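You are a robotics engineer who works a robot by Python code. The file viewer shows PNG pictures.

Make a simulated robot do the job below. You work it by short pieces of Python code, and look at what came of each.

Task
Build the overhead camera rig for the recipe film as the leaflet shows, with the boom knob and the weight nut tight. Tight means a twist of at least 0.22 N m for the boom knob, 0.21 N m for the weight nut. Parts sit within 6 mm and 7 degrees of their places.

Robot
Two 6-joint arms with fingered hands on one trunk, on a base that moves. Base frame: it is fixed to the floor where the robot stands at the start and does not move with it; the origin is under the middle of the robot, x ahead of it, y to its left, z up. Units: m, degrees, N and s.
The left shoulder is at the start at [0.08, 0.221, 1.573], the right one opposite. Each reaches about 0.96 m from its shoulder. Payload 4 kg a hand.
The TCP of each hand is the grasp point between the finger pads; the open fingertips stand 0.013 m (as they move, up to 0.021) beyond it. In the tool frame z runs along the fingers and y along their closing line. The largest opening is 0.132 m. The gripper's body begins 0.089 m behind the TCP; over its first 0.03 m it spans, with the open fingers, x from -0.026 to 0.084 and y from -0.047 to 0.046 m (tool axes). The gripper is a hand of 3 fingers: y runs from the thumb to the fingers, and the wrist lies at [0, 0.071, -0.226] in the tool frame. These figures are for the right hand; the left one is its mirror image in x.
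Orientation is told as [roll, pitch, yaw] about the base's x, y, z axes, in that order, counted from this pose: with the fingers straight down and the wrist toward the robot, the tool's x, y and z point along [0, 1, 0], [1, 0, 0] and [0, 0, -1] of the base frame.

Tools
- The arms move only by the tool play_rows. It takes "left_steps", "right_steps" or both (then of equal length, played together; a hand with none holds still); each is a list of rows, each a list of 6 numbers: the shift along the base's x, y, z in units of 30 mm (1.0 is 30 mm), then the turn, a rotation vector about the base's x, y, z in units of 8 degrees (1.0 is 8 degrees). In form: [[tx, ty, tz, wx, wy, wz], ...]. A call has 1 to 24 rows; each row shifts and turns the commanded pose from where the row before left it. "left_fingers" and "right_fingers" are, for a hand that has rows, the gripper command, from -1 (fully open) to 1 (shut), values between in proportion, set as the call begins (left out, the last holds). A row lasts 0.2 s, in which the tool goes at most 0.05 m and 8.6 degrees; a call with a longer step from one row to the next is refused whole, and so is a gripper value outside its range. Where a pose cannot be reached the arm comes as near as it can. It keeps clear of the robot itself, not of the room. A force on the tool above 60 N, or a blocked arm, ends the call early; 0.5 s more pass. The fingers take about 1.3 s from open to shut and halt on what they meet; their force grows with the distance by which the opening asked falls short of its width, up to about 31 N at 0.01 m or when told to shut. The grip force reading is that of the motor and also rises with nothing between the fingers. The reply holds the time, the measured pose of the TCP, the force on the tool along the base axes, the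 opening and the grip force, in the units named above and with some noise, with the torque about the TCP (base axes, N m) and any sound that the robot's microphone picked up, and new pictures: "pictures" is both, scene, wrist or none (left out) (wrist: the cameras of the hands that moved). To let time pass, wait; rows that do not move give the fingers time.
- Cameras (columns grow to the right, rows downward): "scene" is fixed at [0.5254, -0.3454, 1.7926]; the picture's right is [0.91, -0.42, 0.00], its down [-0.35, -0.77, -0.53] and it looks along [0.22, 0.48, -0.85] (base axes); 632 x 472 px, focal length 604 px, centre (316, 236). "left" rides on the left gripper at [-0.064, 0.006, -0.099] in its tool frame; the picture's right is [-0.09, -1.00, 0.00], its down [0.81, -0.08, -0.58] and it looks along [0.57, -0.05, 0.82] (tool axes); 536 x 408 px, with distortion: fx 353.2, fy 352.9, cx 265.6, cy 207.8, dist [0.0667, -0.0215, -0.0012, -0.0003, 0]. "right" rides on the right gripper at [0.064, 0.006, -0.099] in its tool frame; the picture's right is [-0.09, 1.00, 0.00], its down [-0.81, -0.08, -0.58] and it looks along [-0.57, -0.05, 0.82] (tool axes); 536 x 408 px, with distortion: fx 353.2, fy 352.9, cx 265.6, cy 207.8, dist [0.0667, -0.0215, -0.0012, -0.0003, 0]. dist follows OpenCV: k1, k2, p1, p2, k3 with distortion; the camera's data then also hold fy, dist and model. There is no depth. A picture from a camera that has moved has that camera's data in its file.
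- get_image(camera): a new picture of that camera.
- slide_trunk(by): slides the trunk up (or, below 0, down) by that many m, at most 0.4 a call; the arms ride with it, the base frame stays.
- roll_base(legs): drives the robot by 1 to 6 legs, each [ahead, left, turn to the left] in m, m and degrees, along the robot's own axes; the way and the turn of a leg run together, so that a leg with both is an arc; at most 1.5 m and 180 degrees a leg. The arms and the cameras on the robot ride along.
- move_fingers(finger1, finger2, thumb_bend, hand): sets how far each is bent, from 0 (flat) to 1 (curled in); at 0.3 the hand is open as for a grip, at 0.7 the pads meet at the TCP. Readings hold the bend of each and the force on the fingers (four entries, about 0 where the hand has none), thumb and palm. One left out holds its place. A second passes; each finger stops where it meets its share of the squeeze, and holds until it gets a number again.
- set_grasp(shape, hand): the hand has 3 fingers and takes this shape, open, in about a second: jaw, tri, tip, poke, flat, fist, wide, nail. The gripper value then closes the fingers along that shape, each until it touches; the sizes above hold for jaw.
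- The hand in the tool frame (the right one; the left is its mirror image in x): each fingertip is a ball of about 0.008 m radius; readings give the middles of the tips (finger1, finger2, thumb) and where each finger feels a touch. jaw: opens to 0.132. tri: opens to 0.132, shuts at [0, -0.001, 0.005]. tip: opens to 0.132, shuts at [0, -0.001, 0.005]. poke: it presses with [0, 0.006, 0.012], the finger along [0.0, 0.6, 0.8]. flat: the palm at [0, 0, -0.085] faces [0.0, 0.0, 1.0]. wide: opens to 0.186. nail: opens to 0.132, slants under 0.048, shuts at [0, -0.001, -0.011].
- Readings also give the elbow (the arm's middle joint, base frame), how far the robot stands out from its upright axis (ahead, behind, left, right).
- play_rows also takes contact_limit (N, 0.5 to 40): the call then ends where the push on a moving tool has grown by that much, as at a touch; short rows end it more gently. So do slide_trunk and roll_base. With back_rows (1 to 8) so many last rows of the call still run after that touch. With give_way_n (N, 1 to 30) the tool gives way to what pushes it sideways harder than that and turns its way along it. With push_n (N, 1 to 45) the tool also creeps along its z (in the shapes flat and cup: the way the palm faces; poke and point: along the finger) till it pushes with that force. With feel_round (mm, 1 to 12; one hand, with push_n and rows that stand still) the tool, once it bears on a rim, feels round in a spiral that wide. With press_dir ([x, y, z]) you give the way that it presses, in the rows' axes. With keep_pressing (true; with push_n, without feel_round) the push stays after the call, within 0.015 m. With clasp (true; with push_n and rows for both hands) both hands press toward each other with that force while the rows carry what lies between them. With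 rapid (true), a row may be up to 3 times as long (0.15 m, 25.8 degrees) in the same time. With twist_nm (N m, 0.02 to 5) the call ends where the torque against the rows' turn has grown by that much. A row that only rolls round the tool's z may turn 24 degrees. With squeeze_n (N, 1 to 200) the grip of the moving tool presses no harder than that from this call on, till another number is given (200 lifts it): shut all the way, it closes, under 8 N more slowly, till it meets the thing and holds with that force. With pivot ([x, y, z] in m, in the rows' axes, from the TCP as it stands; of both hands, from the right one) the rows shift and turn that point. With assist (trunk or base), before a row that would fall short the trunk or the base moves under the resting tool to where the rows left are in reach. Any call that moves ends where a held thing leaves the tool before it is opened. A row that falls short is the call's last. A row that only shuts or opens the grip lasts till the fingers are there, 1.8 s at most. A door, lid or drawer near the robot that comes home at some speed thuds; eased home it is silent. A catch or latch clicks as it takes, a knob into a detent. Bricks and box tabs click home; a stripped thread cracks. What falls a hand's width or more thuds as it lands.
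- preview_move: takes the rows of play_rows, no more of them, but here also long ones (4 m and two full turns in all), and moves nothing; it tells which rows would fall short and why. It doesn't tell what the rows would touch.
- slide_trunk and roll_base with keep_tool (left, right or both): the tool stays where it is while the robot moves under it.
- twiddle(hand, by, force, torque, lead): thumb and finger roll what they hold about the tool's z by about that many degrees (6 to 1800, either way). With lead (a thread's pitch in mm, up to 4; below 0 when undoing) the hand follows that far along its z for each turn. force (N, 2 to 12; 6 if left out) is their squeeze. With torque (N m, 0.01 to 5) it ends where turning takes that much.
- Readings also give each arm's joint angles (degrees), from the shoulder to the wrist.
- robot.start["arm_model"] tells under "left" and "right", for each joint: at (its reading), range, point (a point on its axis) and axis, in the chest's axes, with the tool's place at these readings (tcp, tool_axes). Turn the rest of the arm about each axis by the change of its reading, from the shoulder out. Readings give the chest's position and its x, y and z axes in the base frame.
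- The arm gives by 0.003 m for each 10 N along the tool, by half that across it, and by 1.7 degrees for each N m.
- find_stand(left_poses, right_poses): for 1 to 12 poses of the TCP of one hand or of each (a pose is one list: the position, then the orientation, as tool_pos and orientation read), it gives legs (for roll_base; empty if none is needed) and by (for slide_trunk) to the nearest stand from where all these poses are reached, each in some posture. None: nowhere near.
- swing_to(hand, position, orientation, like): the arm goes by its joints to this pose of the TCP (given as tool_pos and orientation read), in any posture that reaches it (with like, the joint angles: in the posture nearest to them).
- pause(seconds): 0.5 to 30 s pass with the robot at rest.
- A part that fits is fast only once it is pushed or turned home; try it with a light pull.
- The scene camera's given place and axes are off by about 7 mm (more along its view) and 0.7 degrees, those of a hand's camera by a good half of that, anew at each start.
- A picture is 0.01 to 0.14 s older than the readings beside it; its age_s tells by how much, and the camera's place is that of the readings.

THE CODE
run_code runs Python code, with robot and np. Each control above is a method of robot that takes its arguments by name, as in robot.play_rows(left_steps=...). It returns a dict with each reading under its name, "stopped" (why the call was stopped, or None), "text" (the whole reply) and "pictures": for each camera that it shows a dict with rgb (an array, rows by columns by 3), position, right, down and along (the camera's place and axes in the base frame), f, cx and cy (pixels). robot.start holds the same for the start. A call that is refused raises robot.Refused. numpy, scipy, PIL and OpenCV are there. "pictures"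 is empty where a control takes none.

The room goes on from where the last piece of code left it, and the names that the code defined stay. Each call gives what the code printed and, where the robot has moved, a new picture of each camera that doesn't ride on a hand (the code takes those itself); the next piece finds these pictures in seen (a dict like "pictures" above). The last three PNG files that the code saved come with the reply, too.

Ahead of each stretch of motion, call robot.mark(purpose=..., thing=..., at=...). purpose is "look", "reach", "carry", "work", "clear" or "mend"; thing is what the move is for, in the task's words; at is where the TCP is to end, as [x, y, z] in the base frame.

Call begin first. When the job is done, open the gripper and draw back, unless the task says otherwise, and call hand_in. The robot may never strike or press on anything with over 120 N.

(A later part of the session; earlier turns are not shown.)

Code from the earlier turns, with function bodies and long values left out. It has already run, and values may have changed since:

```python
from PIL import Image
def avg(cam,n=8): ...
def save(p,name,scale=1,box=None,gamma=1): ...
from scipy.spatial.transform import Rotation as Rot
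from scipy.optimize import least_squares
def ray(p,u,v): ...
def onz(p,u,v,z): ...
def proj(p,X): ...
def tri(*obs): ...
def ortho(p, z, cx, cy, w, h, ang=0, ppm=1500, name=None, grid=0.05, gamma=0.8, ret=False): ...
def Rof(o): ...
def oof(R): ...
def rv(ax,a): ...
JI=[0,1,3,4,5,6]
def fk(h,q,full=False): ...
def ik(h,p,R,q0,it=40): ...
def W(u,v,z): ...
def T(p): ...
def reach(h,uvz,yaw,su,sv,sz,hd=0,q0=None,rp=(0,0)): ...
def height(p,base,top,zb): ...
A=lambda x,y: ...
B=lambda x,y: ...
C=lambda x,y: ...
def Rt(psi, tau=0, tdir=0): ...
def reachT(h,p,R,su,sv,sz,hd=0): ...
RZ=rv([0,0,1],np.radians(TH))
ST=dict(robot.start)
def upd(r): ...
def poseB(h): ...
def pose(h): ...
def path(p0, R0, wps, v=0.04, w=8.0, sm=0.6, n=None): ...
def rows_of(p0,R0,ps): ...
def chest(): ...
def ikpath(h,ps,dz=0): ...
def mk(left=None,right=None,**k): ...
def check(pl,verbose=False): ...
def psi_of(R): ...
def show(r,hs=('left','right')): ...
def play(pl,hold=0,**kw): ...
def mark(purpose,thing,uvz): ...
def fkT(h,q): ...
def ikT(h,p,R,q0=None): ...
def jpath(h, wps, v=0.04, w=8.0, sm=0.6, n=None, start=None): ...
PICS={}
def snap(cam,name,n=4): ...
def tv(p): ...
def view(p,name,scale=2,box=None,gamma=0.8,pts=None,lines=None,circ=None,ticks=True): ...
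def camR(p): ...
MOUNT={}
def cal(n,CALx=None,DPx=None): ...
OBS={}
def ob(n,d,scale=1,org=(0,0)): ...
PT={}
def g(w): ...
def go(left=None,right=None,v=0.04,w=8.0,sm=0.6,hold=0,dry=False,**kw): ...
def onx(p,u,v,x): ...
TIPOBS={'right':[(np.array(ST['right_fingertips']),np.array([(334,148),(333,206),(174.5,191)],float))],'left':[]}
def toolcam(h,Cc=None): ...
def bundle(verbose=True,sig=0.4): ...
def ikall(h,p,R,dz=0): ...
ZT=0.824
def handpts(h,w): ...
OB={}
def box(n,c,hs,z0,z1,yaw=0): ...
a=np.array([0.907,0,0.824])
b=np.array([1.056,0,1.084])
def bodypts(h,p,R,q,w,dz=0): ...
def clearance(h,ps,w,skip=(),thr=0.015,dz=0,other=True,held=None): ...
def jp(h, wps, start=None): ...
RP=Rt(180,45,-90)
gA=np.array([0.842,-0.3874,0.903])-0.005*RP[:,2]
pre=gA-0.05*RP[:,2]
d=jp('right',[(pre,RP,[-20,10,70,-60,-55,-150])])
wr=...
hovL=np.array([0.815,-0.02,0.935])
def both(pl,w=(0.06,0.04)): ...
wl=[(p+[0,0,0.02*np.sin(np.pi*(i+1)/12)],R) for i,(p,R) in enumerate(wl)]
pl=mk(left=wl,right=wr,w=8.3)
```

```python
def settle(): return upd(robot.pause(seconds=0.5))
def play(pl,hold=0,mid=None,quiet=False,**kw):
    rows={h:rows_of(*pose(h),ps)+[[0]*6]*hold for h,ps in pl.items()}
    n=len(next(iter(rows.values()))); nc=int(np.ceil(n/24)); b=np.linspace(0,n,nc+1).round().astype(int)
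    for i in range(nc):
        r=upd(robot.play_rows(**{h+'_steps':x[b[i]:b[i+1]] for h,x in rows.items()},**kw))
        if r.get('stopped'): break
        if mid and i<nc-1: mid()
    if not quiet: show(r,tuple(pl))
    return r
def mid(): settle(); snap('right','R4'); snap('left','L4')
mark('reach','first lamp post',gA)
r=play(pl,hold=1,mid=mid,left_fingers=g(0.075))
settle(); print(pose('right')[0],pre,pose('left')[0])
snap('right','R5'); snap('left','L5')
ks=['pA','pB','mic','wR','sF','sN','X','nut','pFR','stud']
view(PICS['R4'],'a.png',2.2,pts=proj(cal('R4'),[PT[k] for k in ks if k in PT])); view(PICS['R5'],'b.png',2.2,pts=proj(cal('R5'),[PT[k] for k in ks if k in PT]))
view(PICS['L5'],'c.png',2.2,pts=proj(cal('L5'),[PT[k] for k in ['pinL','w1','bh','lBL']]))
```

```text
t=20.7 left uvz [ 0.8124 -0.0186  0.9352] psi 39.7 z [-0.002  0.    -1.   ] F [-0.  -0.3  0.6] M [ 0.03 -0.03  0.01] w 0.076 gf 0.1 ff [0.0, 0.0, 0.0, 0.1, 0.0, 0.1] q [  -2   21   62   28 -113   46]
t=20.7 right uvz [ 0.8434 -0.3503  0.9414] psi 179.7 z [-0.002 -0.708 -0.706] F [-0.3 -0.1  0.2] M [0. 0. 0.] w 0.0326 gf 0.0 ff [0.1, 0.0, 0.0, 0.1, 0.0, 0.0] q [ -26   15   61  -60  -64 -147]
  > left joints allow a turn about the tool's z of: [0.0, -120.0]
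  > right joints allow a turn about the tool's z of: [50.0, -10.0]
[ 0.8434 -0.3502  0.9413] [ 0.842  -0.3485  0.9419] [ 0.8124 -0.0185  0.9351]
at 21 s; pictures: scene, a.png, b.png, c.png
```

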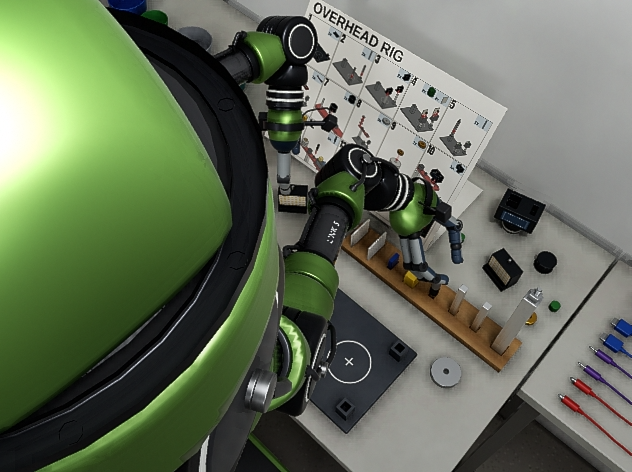

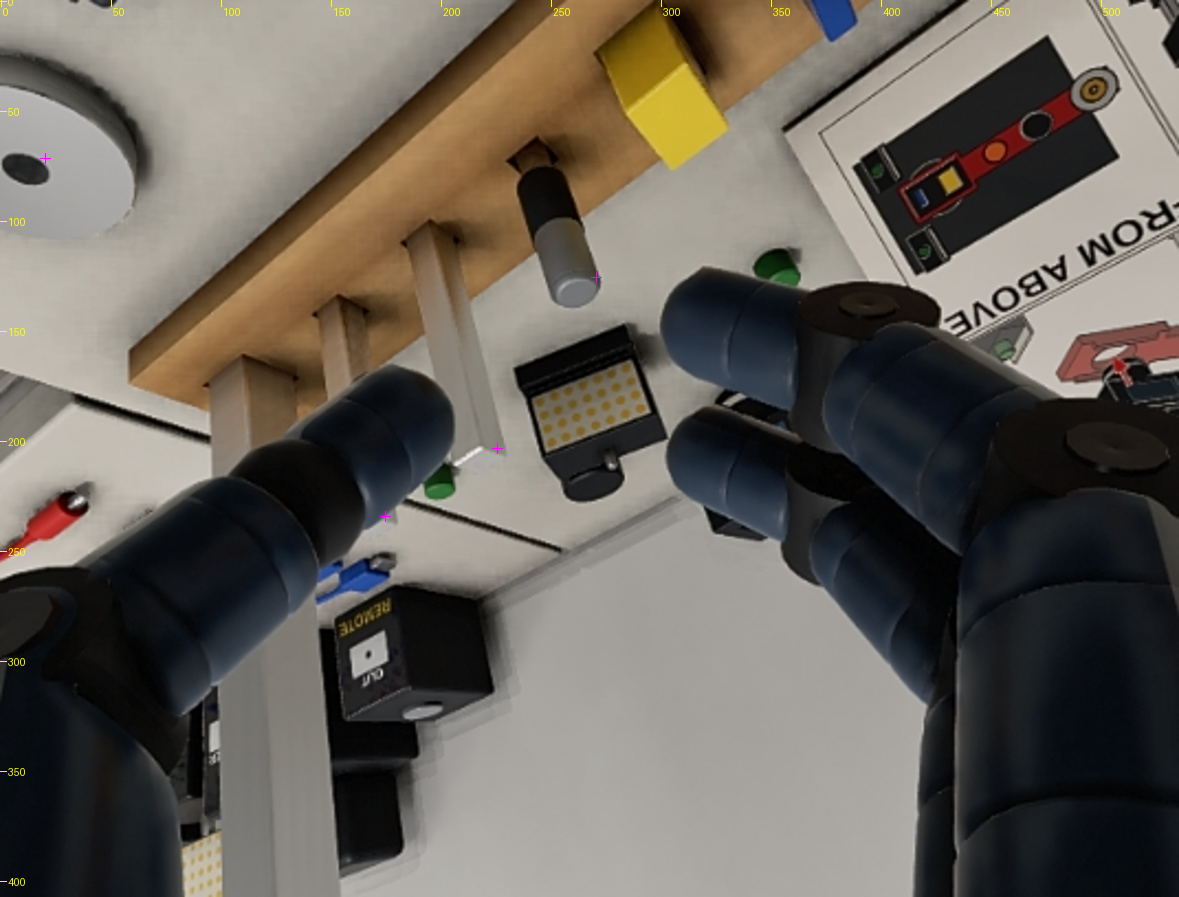

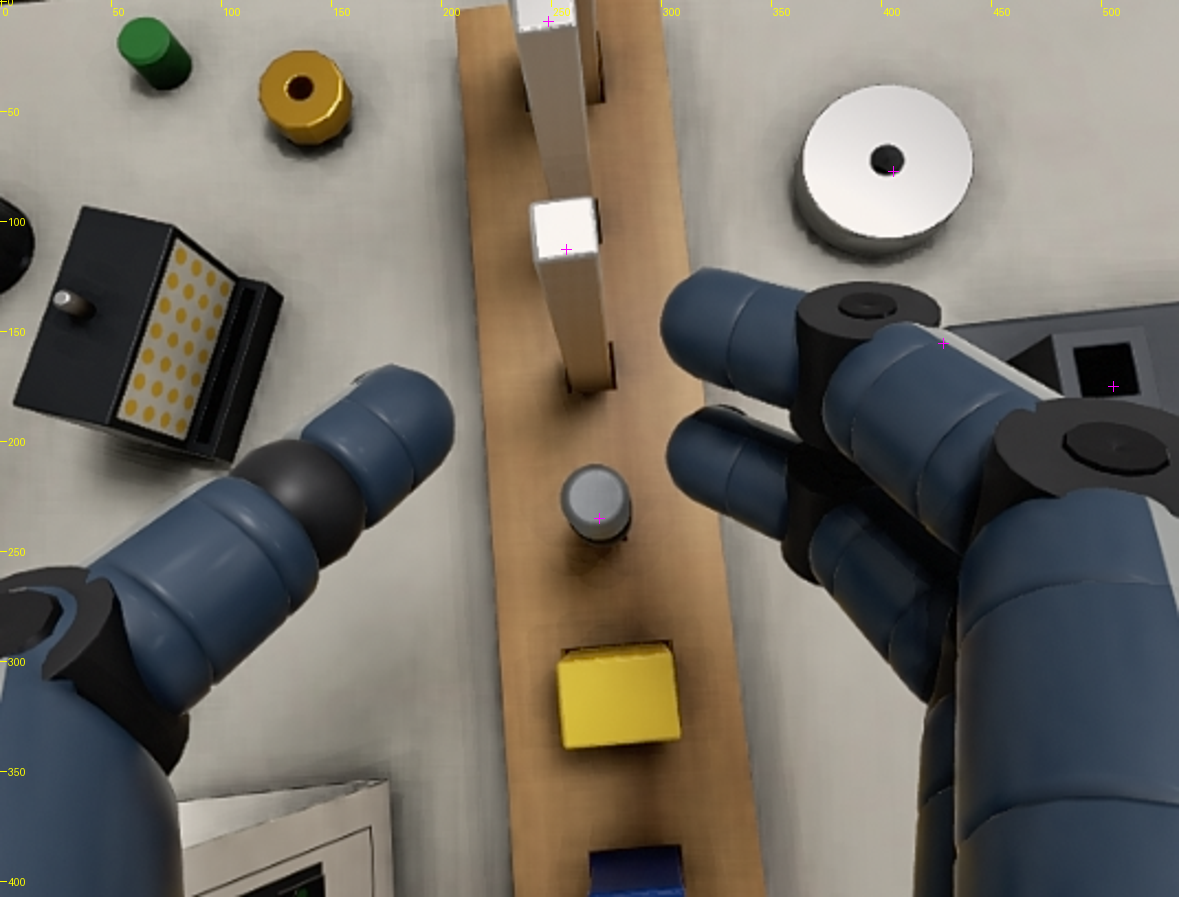

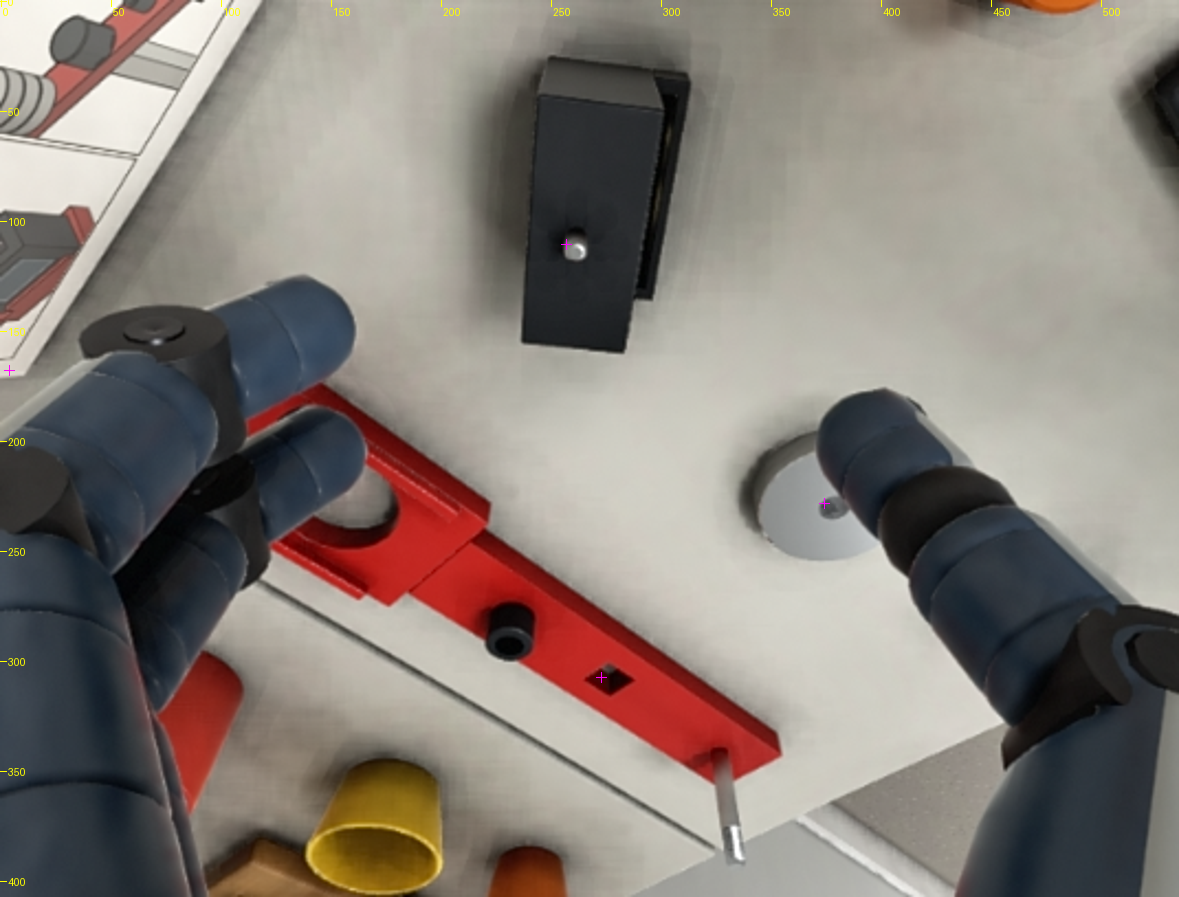

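```python
ob('R4',dict(wR=(25,168),mic=(574,291),pA=(478,459),lBR=(783,129),pinR=(613,465),g2=(439,488),g1=(784,277),bat=(685,116)),2.2)
ob('R5',dict(wR=(887,160),mic=(594,498),pA=(565,227),sF=(1107,371),nut=(301,88),pinR=(62,298),g2=(142,41),lBR=(386,783),bat=(620,701)),2.2)
ob('L5',dict(pinL=(578,252),w1=(833,506),bh=(609,679),lBL=(24,376),bhold=(508,645),bpin=(737,860)),2.2)
ob('S1',dict(pinR=(899,452),g2=(1126,676),g1=(652,334),bat=(419,513)),5,(330,170))
ob('S1',dict(bhold=(381,257),bpin=(123,397)),5,(135,135))
ob('L1',dict(bhold=(1066,212),bpin=(1160,48)),2.2)
OBS['g1'].pop('R4')
TIPOBS['left']=[(np.array(ST['left_fingertips']),np.array([(299,331),(314,455),(873,443)])/2.2-.5)]
print(ST['left_fingertips'],proj(toolcam('left'),np.array(ST['left_fingertips']))*2.2)
p=PICS['L5']; q=tv(p); t,R=p['tcp']; MOUNT['left']=(R.T@(q['position']-t),R.T@camR(q)); print(MOUNT['left'][0])
bundle()
```

```text
[[-0.0128, 0.0451, 0.0061], [0.0122, 0.0448, 0.0062], [-0.0003, -0.0458, 0.0049]] [[291.8643 312.6403]
 [313.396  450.5383]
 [868.768  435.0735]]
[-0.0636  0.0057 -0.1003]
scene [ 1.9  1.3  0.3 -8.  -0.  -3.2] +- [2.7 2.6 1.8 2.4 2.5 1.7]
left [ 0.  -3.3 -3.3 -4.3 -8.1 -2.6] +- [0.5 0.7 0.7 2.6 2.8 1.9]
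right [3.1 0.8 4.2 2.  9.8 8. ] +- [0.3 0.3 0.7 1.4 1.4 2.1]
pFL [ 0.7379 -0.1355  0.8311] {'S1': 0.4, 'R2': 0.1, 'L1': 0.5}
pFR [ 0.7389 -0.3929  0.8273] {'S1': 0.4, 'R2': 0.3, 'R3': 0.1}
X [ 0.6493 -0.3193  0.833 ] {'S1': 0.1, 'R2': 0.1, 'L1': 0.1}
sC [ 0.6494 -0.1895  0.8956] {'S1': 0.0, 'L1': 0.0}
sF [ 0.7149 -0.3687  0.8603] {'S1': 0.5, 'R2': 0.2, 'L1': 0.5, 'R5': 0.2}
sN [ 0.5837 -0.3693  0.8606] {'S1': 0.1, 'R2': 0.0, 'L1': 0.0}
wR [ 0.7471 -0.4455  0.8325] {'S1': 0.2, 'R2': 0.1, 'L1': 0.8, 'R3': 0.1, 'R4': 0.2, 'R5': 0.3}
w1 [ 0.6862 -0.0082  0.8315] {'S1': 0.3, 'L1': 0.1, 'L5': 0.1}
w2 [ 0.5961 -0.0282  0.8317] {'S1': 0.2, 'L1': 0.1}
cap [ 0.7889 -0.1292  0.8465] {'S1': 0.4, 'L1': 0.3}
pinL [ 0.8195 -0.0221  0.8742] {'S1': 0.2, 'L2': 0.0, 'L5': 0.0}
bh [0.674  0.1079 0.8312] {'S1': 0.2, 'L1': 0.1, 'L5': 0.1}
pA [ 0.8398 -0.3898  0.923 ] {'S1': 0.7, 'L1': 0.3, 'R3': 0.4, 'R4': 0.2, 'R5': 0.2}
pB [ 0.8401 -0.4346  0.9228] {'S1': 0.4, 'L1': 0.4, 'R3': 0.1}
mic [ 0.8395 -0.3448  0.8912] {'S1': 0.2, 'L1': 0.8, 'R3': 0.5, 'R4': 1.1, 'R5': 0.5}
stud [ 0.8391 -0.4838  1.049 ] {'S1': 0.2, 'L1': 0.2}
lBL [0.8969 0.1402 0.8248] {'L2': 0.1, 'L1': 0.5, 'S1': 0.3, 'L5': 0.1}
lBR [ 0.907  -0.2782  0.823 ] {'L2': 0.1, 'S1': 1.1, 'R3': 0.6, 'R4': 0.7, 'R5': 0.4}
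lTR [ 1.0547 -0.276   1.0858] {'L1': 0.1, 'S1': 0.1}
nut [ 0.9236 -0.49    0.8325] {'R3': 0.4, 'R5': 0.4}
pinR [ 0.967  -0.4078  0.874 ] {'R4': 0.4, 'R5': 0.1, 'S1': 0.3}
g2 [ 0.9745 -0.5122  0.831 ] {'R4': 0.6, 'R5': 0.3, 'S1': 0.5}
bat [ 0.8387 -0.2994  0.8618] {'R4': 1.9, 'R5': 1.1, 'S1': 0.1}
bhold [0.7255 0.1093 0.8442] {'L5': 0.5, 'S1': 0.2, 'L1': 0.5}
bpin [0.6059 0.1063 0.8781] {'L5': 0.1, 'S1': 0.2, 'L1': 0.0}
at 21 s; pictures: none, as the robot has not moved
```

```python
ZT=0.823
gA=np.array([0.8398,-0.3898,0.9075])-0.005*RP[:,2]
r=go(right=[(gA,RP)],v=0.02,hold=1)
r=upd(robot.play_rows(right_steps=[[0]*6],right_fingers=1,squeeze_n=16)); show(r,['right']); print(ST['right_fingertips']); print(r['text'])
snap('right','R6'); view(PICS['R6'],'a.png',2.2)
```

```text
t=22.5 right uvz [ 0.8404 -0.3863  0.9126] psi -179.8 z [ 0.002 -0.71  -0.705] F [ 0.2 -0.4 -0.1] M [ 0.05  0.01 -0.04] w 0.0326 gf 0.0 ff [0.0, 0.0, 0.0, 0.0, 0.0, 0.0] q [ -22   14   58  -63  -58 -145]
  > right joints allow a turn about the tool's z of: [50.0, -10.0]
t=25.5 right uvz [ 0.8402 -0.3863  0.9135] psi -179.8 z [ 0.004 -0.707 -0.707] F [ 0.2  1.  -0.3] M [ 0.07  0.02 -0.01] w 0.0091 gf 10.5 ff [5.0, 6.1, 0.0, 0.1, 9.3, 0.0] q [ -22   14   58  -62  -58 -145]
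  > right joints allow a turn about the tool's z of: [50.0, -10.0]
  > right_touch: [[0.0106, 0.0063, 0.0046], [-0.0079, 0.0074, 0.0083], [0.0005, -0.0046, 0.004]]
[[0.0112, 0.0117, 0.0045], [-0.0122, 0.0116, 0.004], [0.0001, -0.0111, 0.0031]]
t: 25.5
left_tool_pos: [0.7602, 0.2871, 0.9351]
left_orientation: [0.2, 0.1, 61.7]
left_force: [-0.7, 0.4, -1.1]
left_mean force: [0.09, 0.04, -0.11]
left_ft_torque: [-0.01, -0.03, 0.02]
left_grip_width: 0.076
left_grip_force: 0.1
left_shape: jaw
left_bend: [0.47, 0.47, 0.46]
left_finger forces: [0.0, 0.0, 0.1, 0.0, 0.0, 0.1]
left_fingertips: [[-0.0128, 0.0451, 0.0061], [0.0122, 0.0448, 0.0062], [-0.0003, -0.0458, 0.0049]]
left_joint angles: [-2.5, 21.3, 0.0, 62.5, 27.8, -113.0, 46.3]
left_elbow: [0.4752, 0.2326, 1.2353]
right_tool_pos: [0.9237, -0.0434, 0.9135]
right_orientation: [45.0, 0.1, -157.8]
right_force: [-0.2, 1.0, -0.3]
right_mean force: [-0.18, 0.22, 0.06]
right_ft_torque: [0.06, 0.05, -0.01]
right_grip_width: 0.0091
right_grip_force: 10.5
right_shape: jaw
right_bend: [0.68, 0.69, 0.68]
right_finger forces: [5.0, 6.1, 0.0, 0.1, 9.3, 0.0]
right_fingertips: [[0.0112, 0.0117, 0.0045], [-0.0122, 0.0116, 0.004], [0.0001, -0.0111, 0.0031]]
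right_touch: [[0.0106, 0.0063, 0.0046], [-0.0079, 0.0074, 0.0083], [0.0005, -0.0046, 0.004]]
right_joint angles: [-22.3, 13.6, 0.0, 58.3, -62.3, -57.5, -145.4]
right_elbow: [0.5715, -0.1446, 1.213]
right joints allow a turn about the tool's z of: [50.0, -10.0]
trunk travel left (down, up): [-0.826, 0.014]
robot x, y, heading: [0.3241, -0.0549, 22.5]
stands out: [0.643, 0.29, 0.296, 0.314]
chest position: [0.3288, -0.0559, 1.5739]
chest axes: [[0.9247, 0.3807, -0.0028], [-0.3807, 0.9247, -0.0003], [0.0025, 0.0013, 1.0]]
at 25 s; pictures: scene, a.png
```

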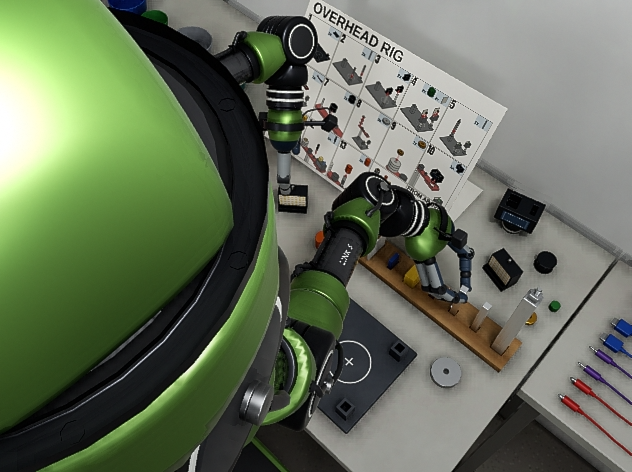

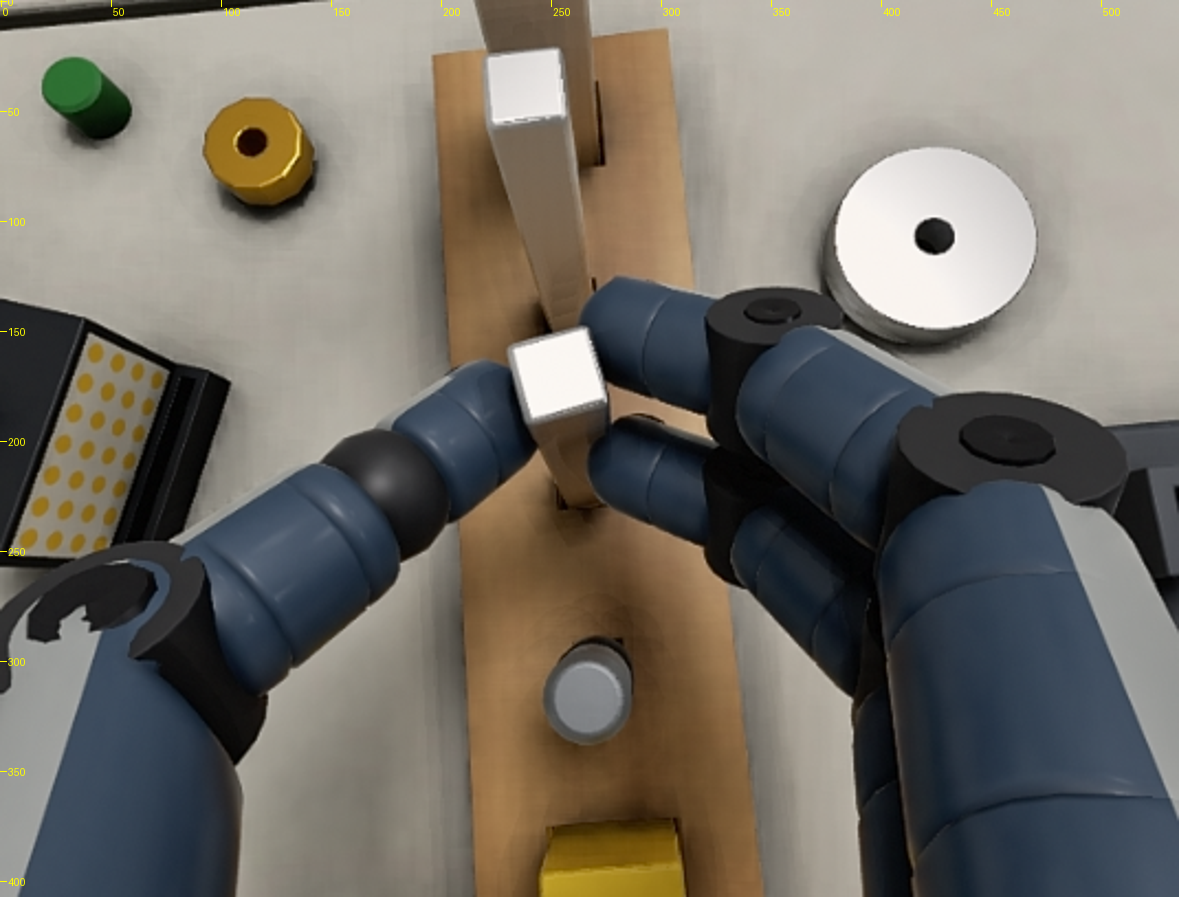

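```python
mark('carry','first lamp post',(0.584,-0.366,0.92))
p,R=pose('right')
r=go(right=[(p+[0,0,0.058],R,0.025),(p+[-0.10,0.012,0.066],R)],hold=1); settle(); print(ST['right_touch'])
snap('right','R7'); snap('scene','S7',8)
view(PICS['R7'],'a.png',4,(150,80,400,300)); q=proj(cal('S7'),pose('right')[0])[0]; view(PICS['S7'],'b.png',8,(q[0]-50,q[1]-40,q[0]+50,q[1]+70))
```

```text
t=27.3 right uvz [ 0.7403 -0.3758  0.9792] psi -179.7 z [ 0.006 -0.708 -0.706] F [-0.6  0.4 -1.2] M [0.02 0.   0.02] w 0.0083 gf 16.1 ff [8.5, 5.4, 0.0, 0.1, 13.3, 0.0] q [ -30   -4   90  -57  -72 -155]
  > right joints allow a turn about the tool's z of: [80.0, -10.0]
  > right_touch: [[0.0098, 0.0068, 0.0037], [-0.0089, 0.0081, 0.0135], [0.0016, -0.0034, 0.0041]]
[[0.0093, 0.0072, 0.0025], [-0.0092, 0.0084, 0.0129], [0.0014, -0.0038, 0.0043]]
at 28 s; pictures: scene, a.png, b.png
```

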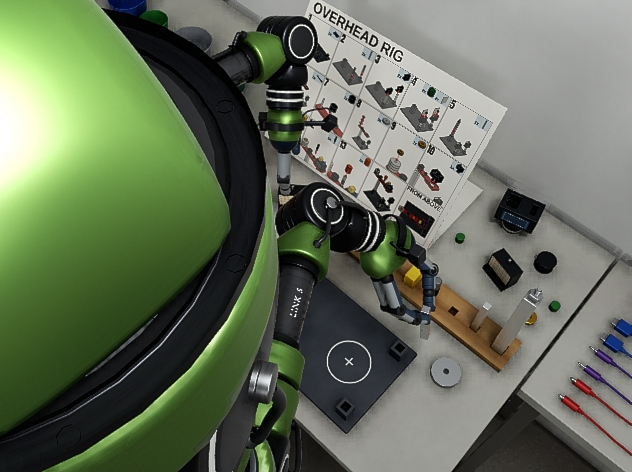

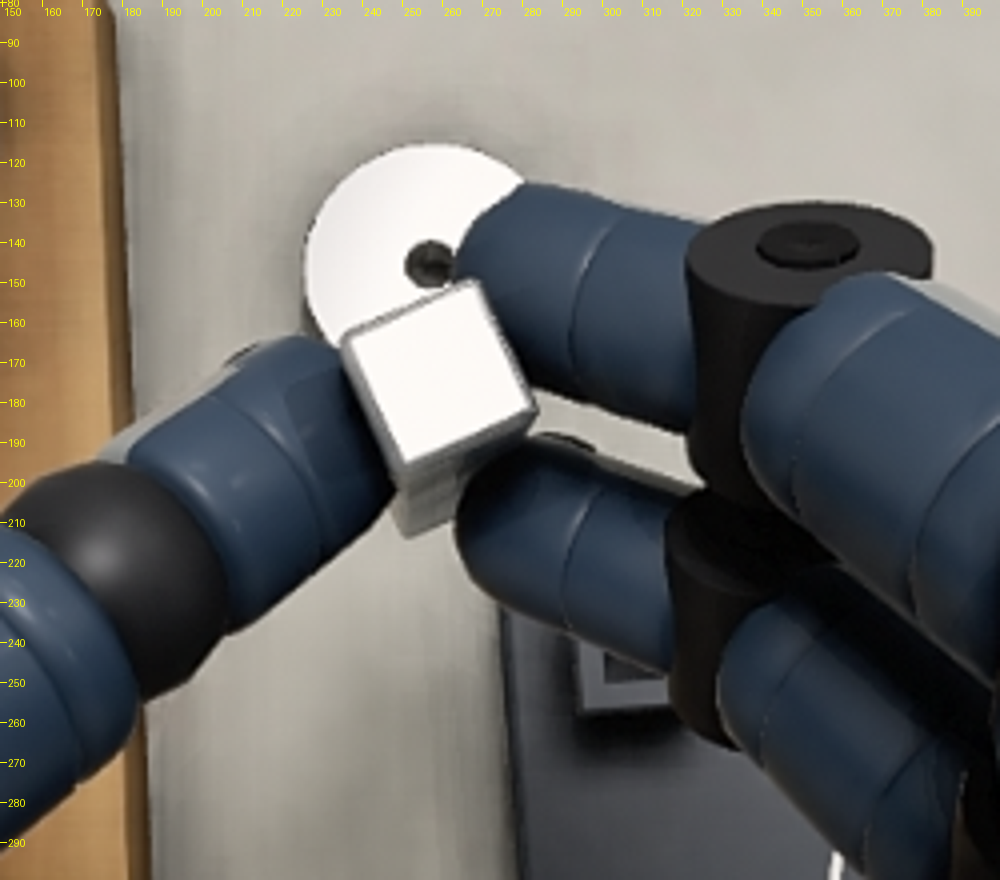

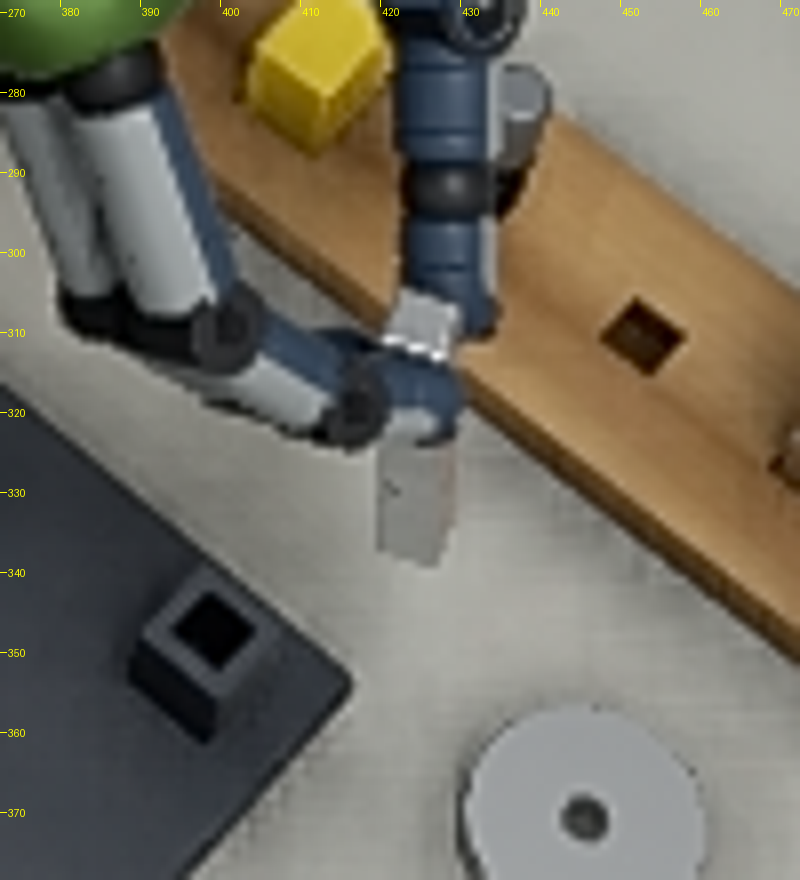

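```python
def px(x,y,scale,org=(0,0)): return (org[0]+x/scale-.5,org[1]+y/scale-.5)
def fitpose(obs,p0,R0,dims0=None,prior=None):
    # obs: (picture name, local point or function of dims, pixel[,sigma])
    nd=0 if dims0 is None else len(dims0); cams={o[0]:cal(o[0]) for o in obs}
    def res(x):
        R=Rot.from_rotvec(x[3:6]).as_matrix()@R0; r=[]
        for o in obs:
            l=o[1](x[6:]) if callable(o[1]) else o[1]
            r+=list((proj(cams[o[0]],x[:3]+R@np.array(l))[0]-o[2])/(o[3] if len(o)>3 else 0.5))
        if prior: r+=list(prior(x,R))
        return np.array(r)
    s=least_squares(res,np.r_[p0,0,0,0,dims0 if nd else []],x_scale=np.r_[[.001]*3,[.02]*3,[.001]*nd])
    R=Rot.from_rotvec(s.x[3:6]).as_matrix()@R0; sd=np.sqrt(np.diag(np.linalg.pinv(s.jac.T@s.jac)))
    print('pos',s.x[:3],'rotvec deg',np.degrees(Rot.from_matrix(R).as_rotvec()).round(1),'dims',s.x[6:],'sd mm',(sd[:3]*1000).round(1),'deg',np.degrees(sd[3:6]).round(1),'res',np.abs(s.fun).max().round(1))
    return s.x[:3],R,s.x[6:]
def boxlines(p,R,hx,hy,z0,z1,c=(0,0)):
    sq=[(c[0]+hx,c[1]+hy),(c[0]-hx,c[1]+hy),(c[0]-hx,c[1]-hy),(c[0]+hx,c[1]-hy)]
    L=[[(x,y,z) for x,y in sq+sq[:1]] for z in(z0,z1)]+[[(x,y,z0),(x,y,z1)] for x,y in sq]
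    return [np.array(l)@R.T+p for l in L]
def pl_(n,Ls): c=cal(n); return [proj(c,L) for L in Ls]
o7=(150,80); s7=(373,269)
cn=lambda sx,sy,b=0:(lambda d:(sx*d[0],sy*d[0],-b*d[1]))
# in R7 picture left = +u, picture up = -v
obs=[('R7',cn(1,-1),px(340,336,4,o7)),('R7',cn(-1,-1),px(473,278,4,o7)),('R7',cn(-1,1),px(540,409,4,o7)),('R7',cn(1,1),px(404,469,4,o7)),('R7',cn(1,1,1),px(408,539,4,o7)),
('S7',cn(1,1),px(402,287,8,s7)),('S7',cn(1,-1),px(460,305,8,s7)),('S7',cn(-1,-1),px(443,362,8,s7)),('S7',cn(-1,1),px(383,343,8,s7)),('S7',cn(-1,1,1),px(377,550,8,s7)),('S7',cn(-1,-1,1),px(437,567,8,s7))]
pp,RR,dd=fitpose(obs,pose('right')[0]+[0,-0.003,0.01],rv([0,0,1],0.3),[0.006,0.096],prior=lambda x,R:[(x[7]-0.096)/0.003])
Ls=boxlines(pp,RR,dd[0],dd[0],-dd[1],0)
view(PICS['R7'],'a.png',5,(210,130,320,240),lines=pl_('R7',Ls)); view(PICS['S7'],'b.png',10,(400,295,450,350),lines=pl_('S7',Ls))
```

```text
pos [ 0.7372 -0.38    0.989 ] rotvec deg [-7.1 -3.9 21.1] dims [0.0055 0.0967] sd mm [0.1 0.2 0.6] deg [0.2 0.2 0.5] res 1.2
at 28 s; pictures: a.png, b.png
```

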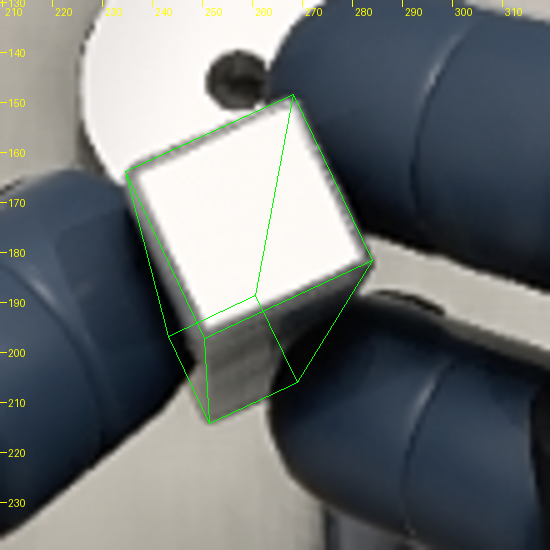

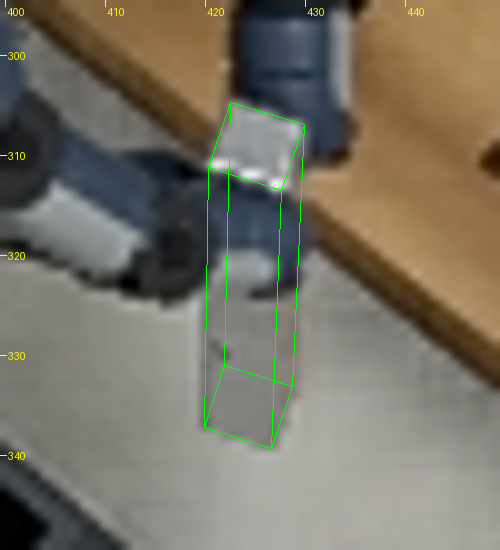

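```python
def inhand(h,p,R): t,S=pose(h); return S.T@(p-t),S.T@R
def handfor(ih,p,R): S=R@ih[1].T; return np.array(p)-S@ih[0],S
def objpose(h,ih): t,S=pose(h); return t+S@ih[0],S@ih[1]
Rz=lambda a: rv([0,0,1],np.radians(a))
IH=inhand('right',pp,RR); OB.pop('pA')
tp,tR=handfor(IH,PT['sN']+[0,0,0.008+0.098],Rz(0.25))
pl=mk(right=[(tp+[0.03,0,0.012],tR),(tp,tR,0.02)]); clearance('right',pl['right'],0.01,thr=0.03)
print(tp,psi_of(tR),tR[:,2]); print(robot.preview_move(right_steps=rows_of(*pose('right'),pl['right']))['text'][:200])
```

```text
right 7 rows; short: [] qmin [ -39  -13   91  -56  -94 -154] qmax [ -31   -4   99  -49  -74 -136] | near: {}
[ 0.5874 -0.3651  0.9571] 159.45232702959828 [-0.2829 -0.5636 -0.7761]
every row is in reach
right fingertips at the last pose, as now bent (base frame): [[0.668, -0.13, 0.962], [0.668, -0.111, 0.946], [0.689, -0.119, 0.954]]
at 28 s; pictures: scene
```

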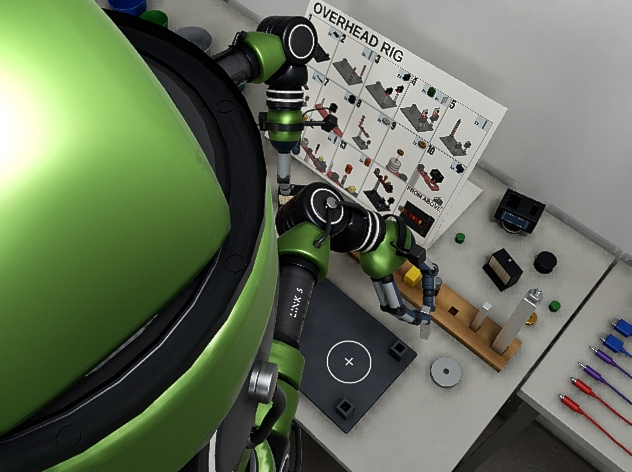

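```python
r=play(pl,hold=1); settle(); print(ST['right_touch'])
pp,RR=objpose('right',IH); print('top',pp,'bottom',pp-RR[:,2]*0.097,np.degrees(Rot.from_matrix(RR).as_rotvec()))
snap('right','R8'); snap('scene','S8',8)
Ls=boxlines(pp,RR,0.0056,0.0056,-0.097,0)+boxlines(PT['sN'],Rz(0.25),0.0068,0.0068,0,0)[:1]+boxlines(PT['sN'],Rz(0.25),0.0115,0.0115,0,0)[:1]
def around(n,P,r): q=proj(cal(n),P)[0]; return (int(q[0]-r),int(q[1]-r),int(q[0]+r),int(q[1]+r))
def pair(ims,name):
    I=Image.new('RGB',(sum(i.width for i in ims),max(i.height for i in ims))); x=0
    for i in ims: I.paste(i,(x,0)); x+=i.width
    I.save(name)
pair([view(PICS['R8'],None,5,around('R8',pp-[0,0,0.04],60),gamma=0.6,lines=pl_('R8',Ls)),view(PICS['S8'],None,10,around('S8',PT['sN']+[0,0,0.04],30),gamma=0.6,lines=pl_('S8',Ls))],'a.png')
```

```text
t=29.8 right uvz [ 0.5872 -0.3644  0.9562] psi 159.5 z [-0.281 -0.567 -0.774] F [-0.2 -0.2 -1.7] M [-0.03  0.01 -0.01] w 0.0083 gf 16.0 ff [8.4, 5.5, 0.0, 0.0, 13.4, 0.0] q [ -39  -14  100  -49  -94 -136]
  > right joints allow a turn about the tool's z of: [40.0, -30.0]
  > right_touch: [[0.0101, 0.0074, 0.003], [-0.0086, 0.0079, 0.0132], [0.0008, -0.004, 0.004]]
[[0.0104, 0.0072, 0.0031], [-0.009, 0.0073, 0.0133], [0.0011, -0.004, 0.0033]]
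top [ 0.5836 -0.3685  0.9658] bottom [ 0.5837 -0.3688  0.8688] [-0.208  -0.0729  0.3121]
at 30 s; pictures: scene, a.png
```

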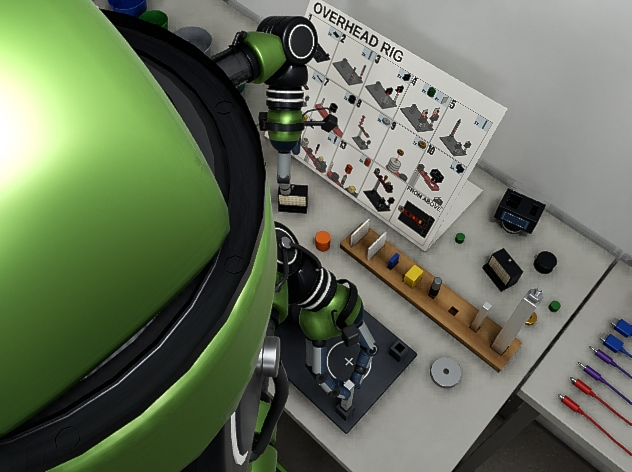

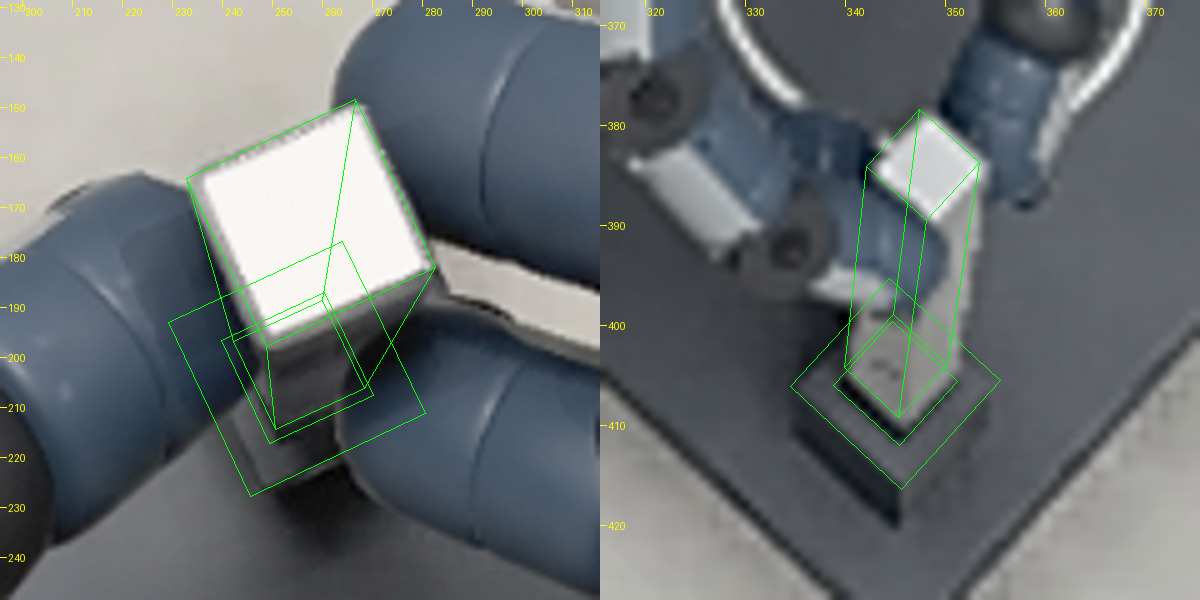

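```python
snap('right','R8',16); snap('scene','S8',24)
pair([view(PICS['R8'],None,12,(230,190,280,240),gamma=0.45),view(PICS['S8'],None,16,(328,386,366,424),gamma=0.6),view(PICS['S1'],None,16,(328,386,366,424),gamma=0.6)],'a.png')
```

```text
at 30 s; pictures: a.png
```

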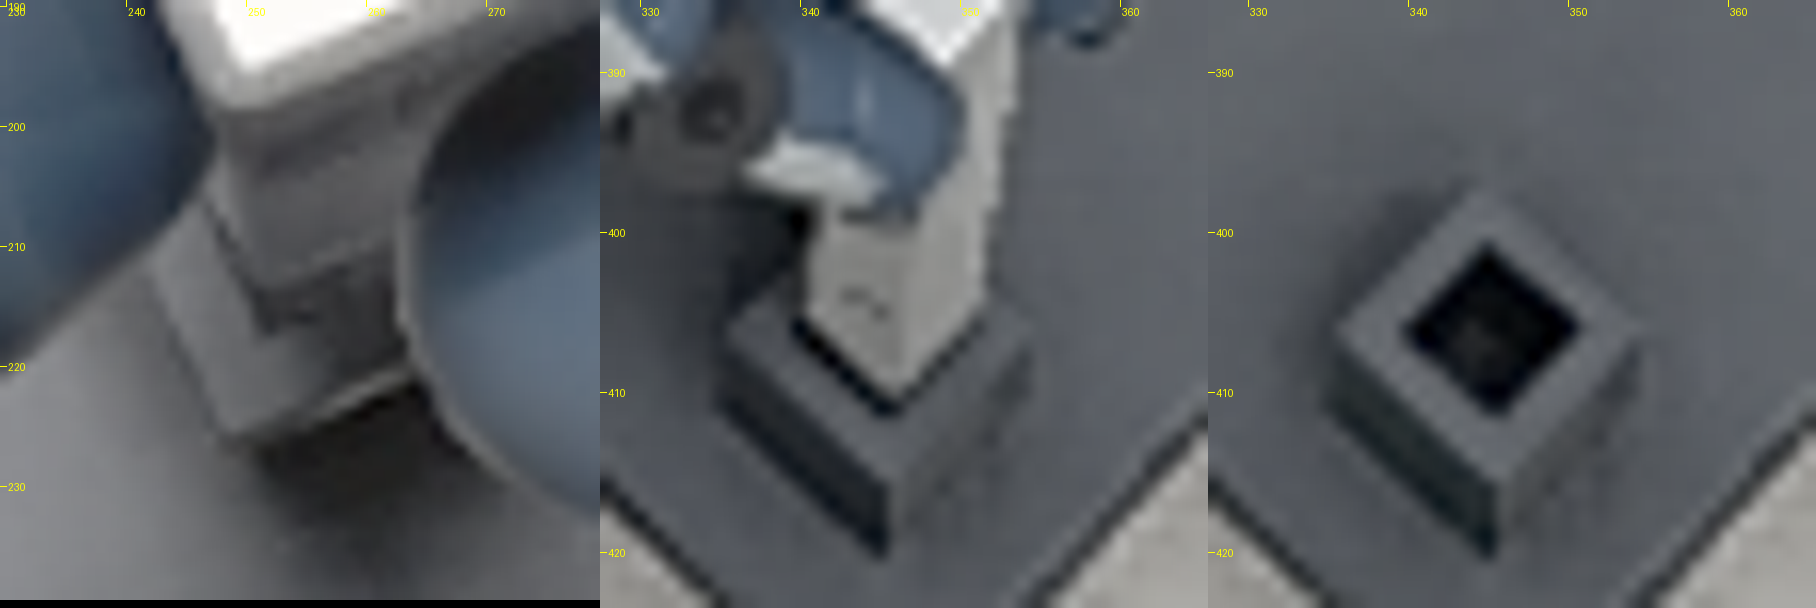

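```python
def rel(h,*ds,**kw):
    # straight rows, each a shift in table axes (m)
    rows=[list(RZ@np.array(d[:3],float)/0.03)+(list(RZ@np.array(d[3:],float)/8) if len(d)>3 else [0,0,0]) for d in ds]
    r=upd(getattr(robot,'play_rows')(**{h+'_steps':[[float(x) for x in q] for q in rows]},**kw)); show(r,[h]); return r
r=rel('right',(0,0.0008,-0.002),(0,0,-0.003),(0,0,-0.003),(0,0,-0.003),*[(0,0,-0.005)]*6,contact_limit=3.5)
print(objpose('right',IH)[0],ST['right_touch'])
```

```text
STOPPED: stopped in row 10 (right hand): the force on the tool changed by as much as was asked; the commanded pose now lies on the row's line, as far along as the tool got
t=32.9 right uvz [ 0.5875 -0.3616  0.9225] psi 159.6 z [-0.28  -0.566 -0.776] F [ 0.7 -1.2 -4.1] M [ 0.05 -0.01  0.03] w 0.0088 gf 15.9 ff [9.2, 5.3, 0.1, 0.1, 14.1, 0.0] q [ -40  -12   93  -49  -91 -132]
  > right joints allow a turn about the tool's z of: [40.0, -30.0]
  > stopped in row 10 (right hand): the force on the tool changed by as much as was asked; the commanded pose now lies on the row's line, as far along as the tool got
  > right_touch: [[0.0093, 0.0062, 0.0034], [-0.0076, 0.0082, 0.013], [0.0016, -0.0054, 0.0044]]
[ 0.5838 -0.3658  0.932 ] [[0.0093, 0.0062, 0.0034], [-0.0076, 0.0082, 0.013], [0.0016, -0.0054, 0.0044]]
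at 33 s; pictures: scene
```

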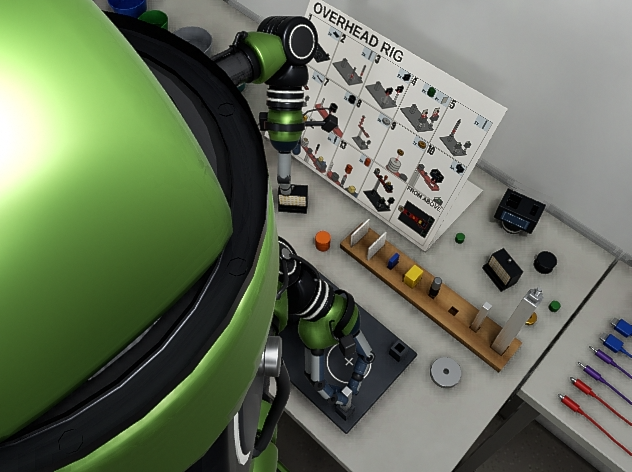

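```python
mark('work','first lamp post',pose('right')[0])
r=rel('right',(0,-0.0005,-0.002),(0,0,-0.002),contact_limit=6)
print(objpose('right',IH)[0],ST['right_touch'])
snap('right','R9'); snap('scene','S9',8); pp,RR=objpose('right',IH)
Ls=boxlines(pp,RR,0.0058,0.0058,-0.07,0)
pair([view(PICS['R9'],None,5,around('R9',pp-[0,0,0.04],60),gamma=0.6,lines=pl_('R9',Ls)),view(PICS['S9'],None,10,around('S9',PT['sN']+[0,0,0.04],30),gamma=0.6,lines=pl_('S9',Ls))],'a.png')
```

```text
STOPPED: stopped in row 2 (right hand): the force on the tool changed by as much as was asked; the commanded pose now lies on the row's line, as far along as the tool got
t=34.2 right uvz [ 0.5856 -0.3613  0.9212] psi 159.6 z [-0.28  -0.566 -0.776] F [ 0.3 -1.6 -0.8] M [-0.01 -0.04  0.05] w 0.0089 gf 15.7 ff [9.6, 5.3, 0.0, 0.0, 14.8, 0.0] q [ -40  -12   93  -49  -91 -131]
  > right joints allow a turn about the tool's z of: [40.0, -30.0]
  > stopped in row 2 (right hand): the force on the tool changed by as much as was asked; the commanded pose now lies on the row's line, as far along as the tool got
  > right_touch: [[0.0099, 0.0063, 0.0031], [-0.0079, 0.0087, 0.0127], [0.0003, -0.005, 0.0042]]
[ 0.5819 -0.3655  0.9307] [[0.0099, 0.0063, 0.0031], [-0.0079, 0.0087, 0.0127], [0.0003, -0.005, 0.0042]]
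at 34 s; pictures: scene, a.png
```

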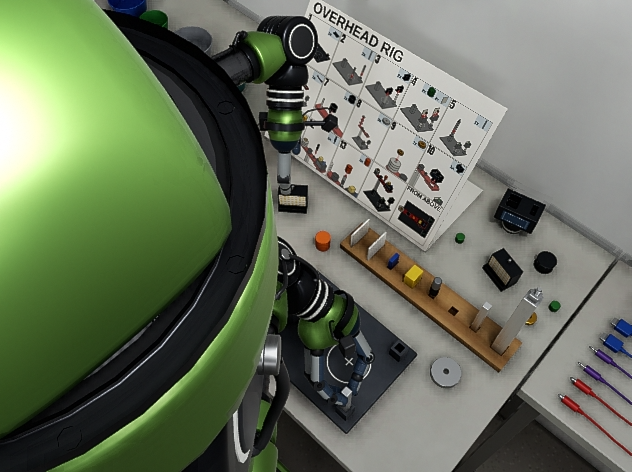

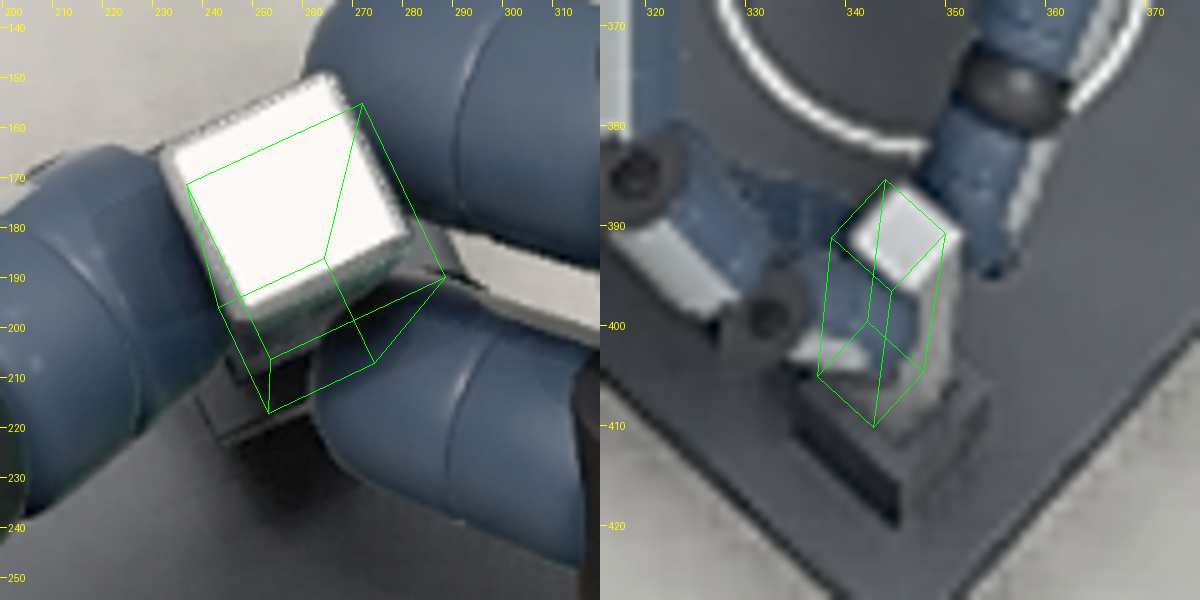

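```python
ob('R6',dict(pB=(526,86),wR=(934,236),nut=(252,142),mic=(587,702),g2=(74,84)),2.2)
OBS.pop('bat'); bundle(['pB','sF','sN','nut','g2'])
box('pN',(0.5837,-0.3693),(0.006,0.006),ZT,0.932)
box('pB',PT['pB'][:2],(0.006,0.006),ZT,0.923); box('col',(0.8395,-0.484),(0.011,0.011),ZT,1.026); box('stud',(0.8395,-0.484),(0.006,0.006),ZT,1.05)
mark('clear','first lamp post',pose('right')[0]+[0,0.02,0.03])
r=upd(robot.play_rows(right_steps=[[0]*6],right_fingers=g(0.032))); settle(); show(r,['right'])
RP=Rt(180,58,-90); gB=np.array([PT['pB'][0],PT['pB'][1],0.906])-0.005*RP[:,2]; pre=gB-0.04*RP[:,2]
p,R=pose('right')
pl=mk(right=[(p-0.03*R[:,2]+[0,0,0.012],R,0.025),((0.75,-0.37,0.96),Rt(174,52,-92)),(pre,RP)])
clearance('right',pl['right'],0.032,thr=0.02); clearance('right',[(gB,RP)],0.032,thr=0.02)
```

```text
scene [ 2.2  1.3  0.4 -8.  -0.4 -2.5] +- [2.7 2.6 1.8 2.4 2.5 1.6]
left [ 0.1 -3.2 -3.5 -4.4 -8.6 -2.3] +- [0.5 0.7 0.7 2.6 2.8 1.9]
right [3.2 0.8 4.  1.8 8.7 8. ] +- [0.3 0.3 0.7 1.3 1.2 2. ]
sF [ 0.7147 -0.3688  0.8605] {'S1': 0.5, 'R2': 0.2, 'L1': 0.5, 'R5': 0.2}
sN [ 0.5835 -0.3692  0.8607] {'S1': 0.0, 'R2': 0.0, 'L1': 0.0}
pB [ 0.8397 -0.4346  0.9229] {'S1': 0.4, 'L1': 0.4, 'R3': 0.0, 'R6': 0.1}
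nut [ 0.9229 -0.4896  0.8333] {'R3': 0.3, 'R5': 0.4, 'R6': 0.0}
g2 [ 0.9735 -0.5123  0.8313] {'R4': 0.4, 'R5': 1.0, 'S1': 0.5, 'R6': 0.7}
t=35.9 right uvz [ 0.5858 -0.3614  0.921 ] psi 159.6 z [-0.279 -0.566 -0.776] F [0.7 0.7 0.4] M [0. 0. 0.] w 0.031 gf 0.1 ff [0.0, 0.0, 0.0, 0.0, 0.0, 0.0] q [ -40  -12   92  -49  -91 -131]
  > right joints allow a turn about the tool's z of: [40.0, -30.0]
right 10 rows; short: [] qmin [ -41  -12   45  -75  -94 -145] qmax [ -25   19   95  -49  -63 -132] | near: {'pN': (8, 0, 'finger')}
right 1 rows; short: [] qmin [ -21   19   41  -79  -59 -136] qmax [ -21   19   41  -79  -59 -136] | near: {'pB': (10, 0, 'finger')}
at 36 s; pictures: scene
```

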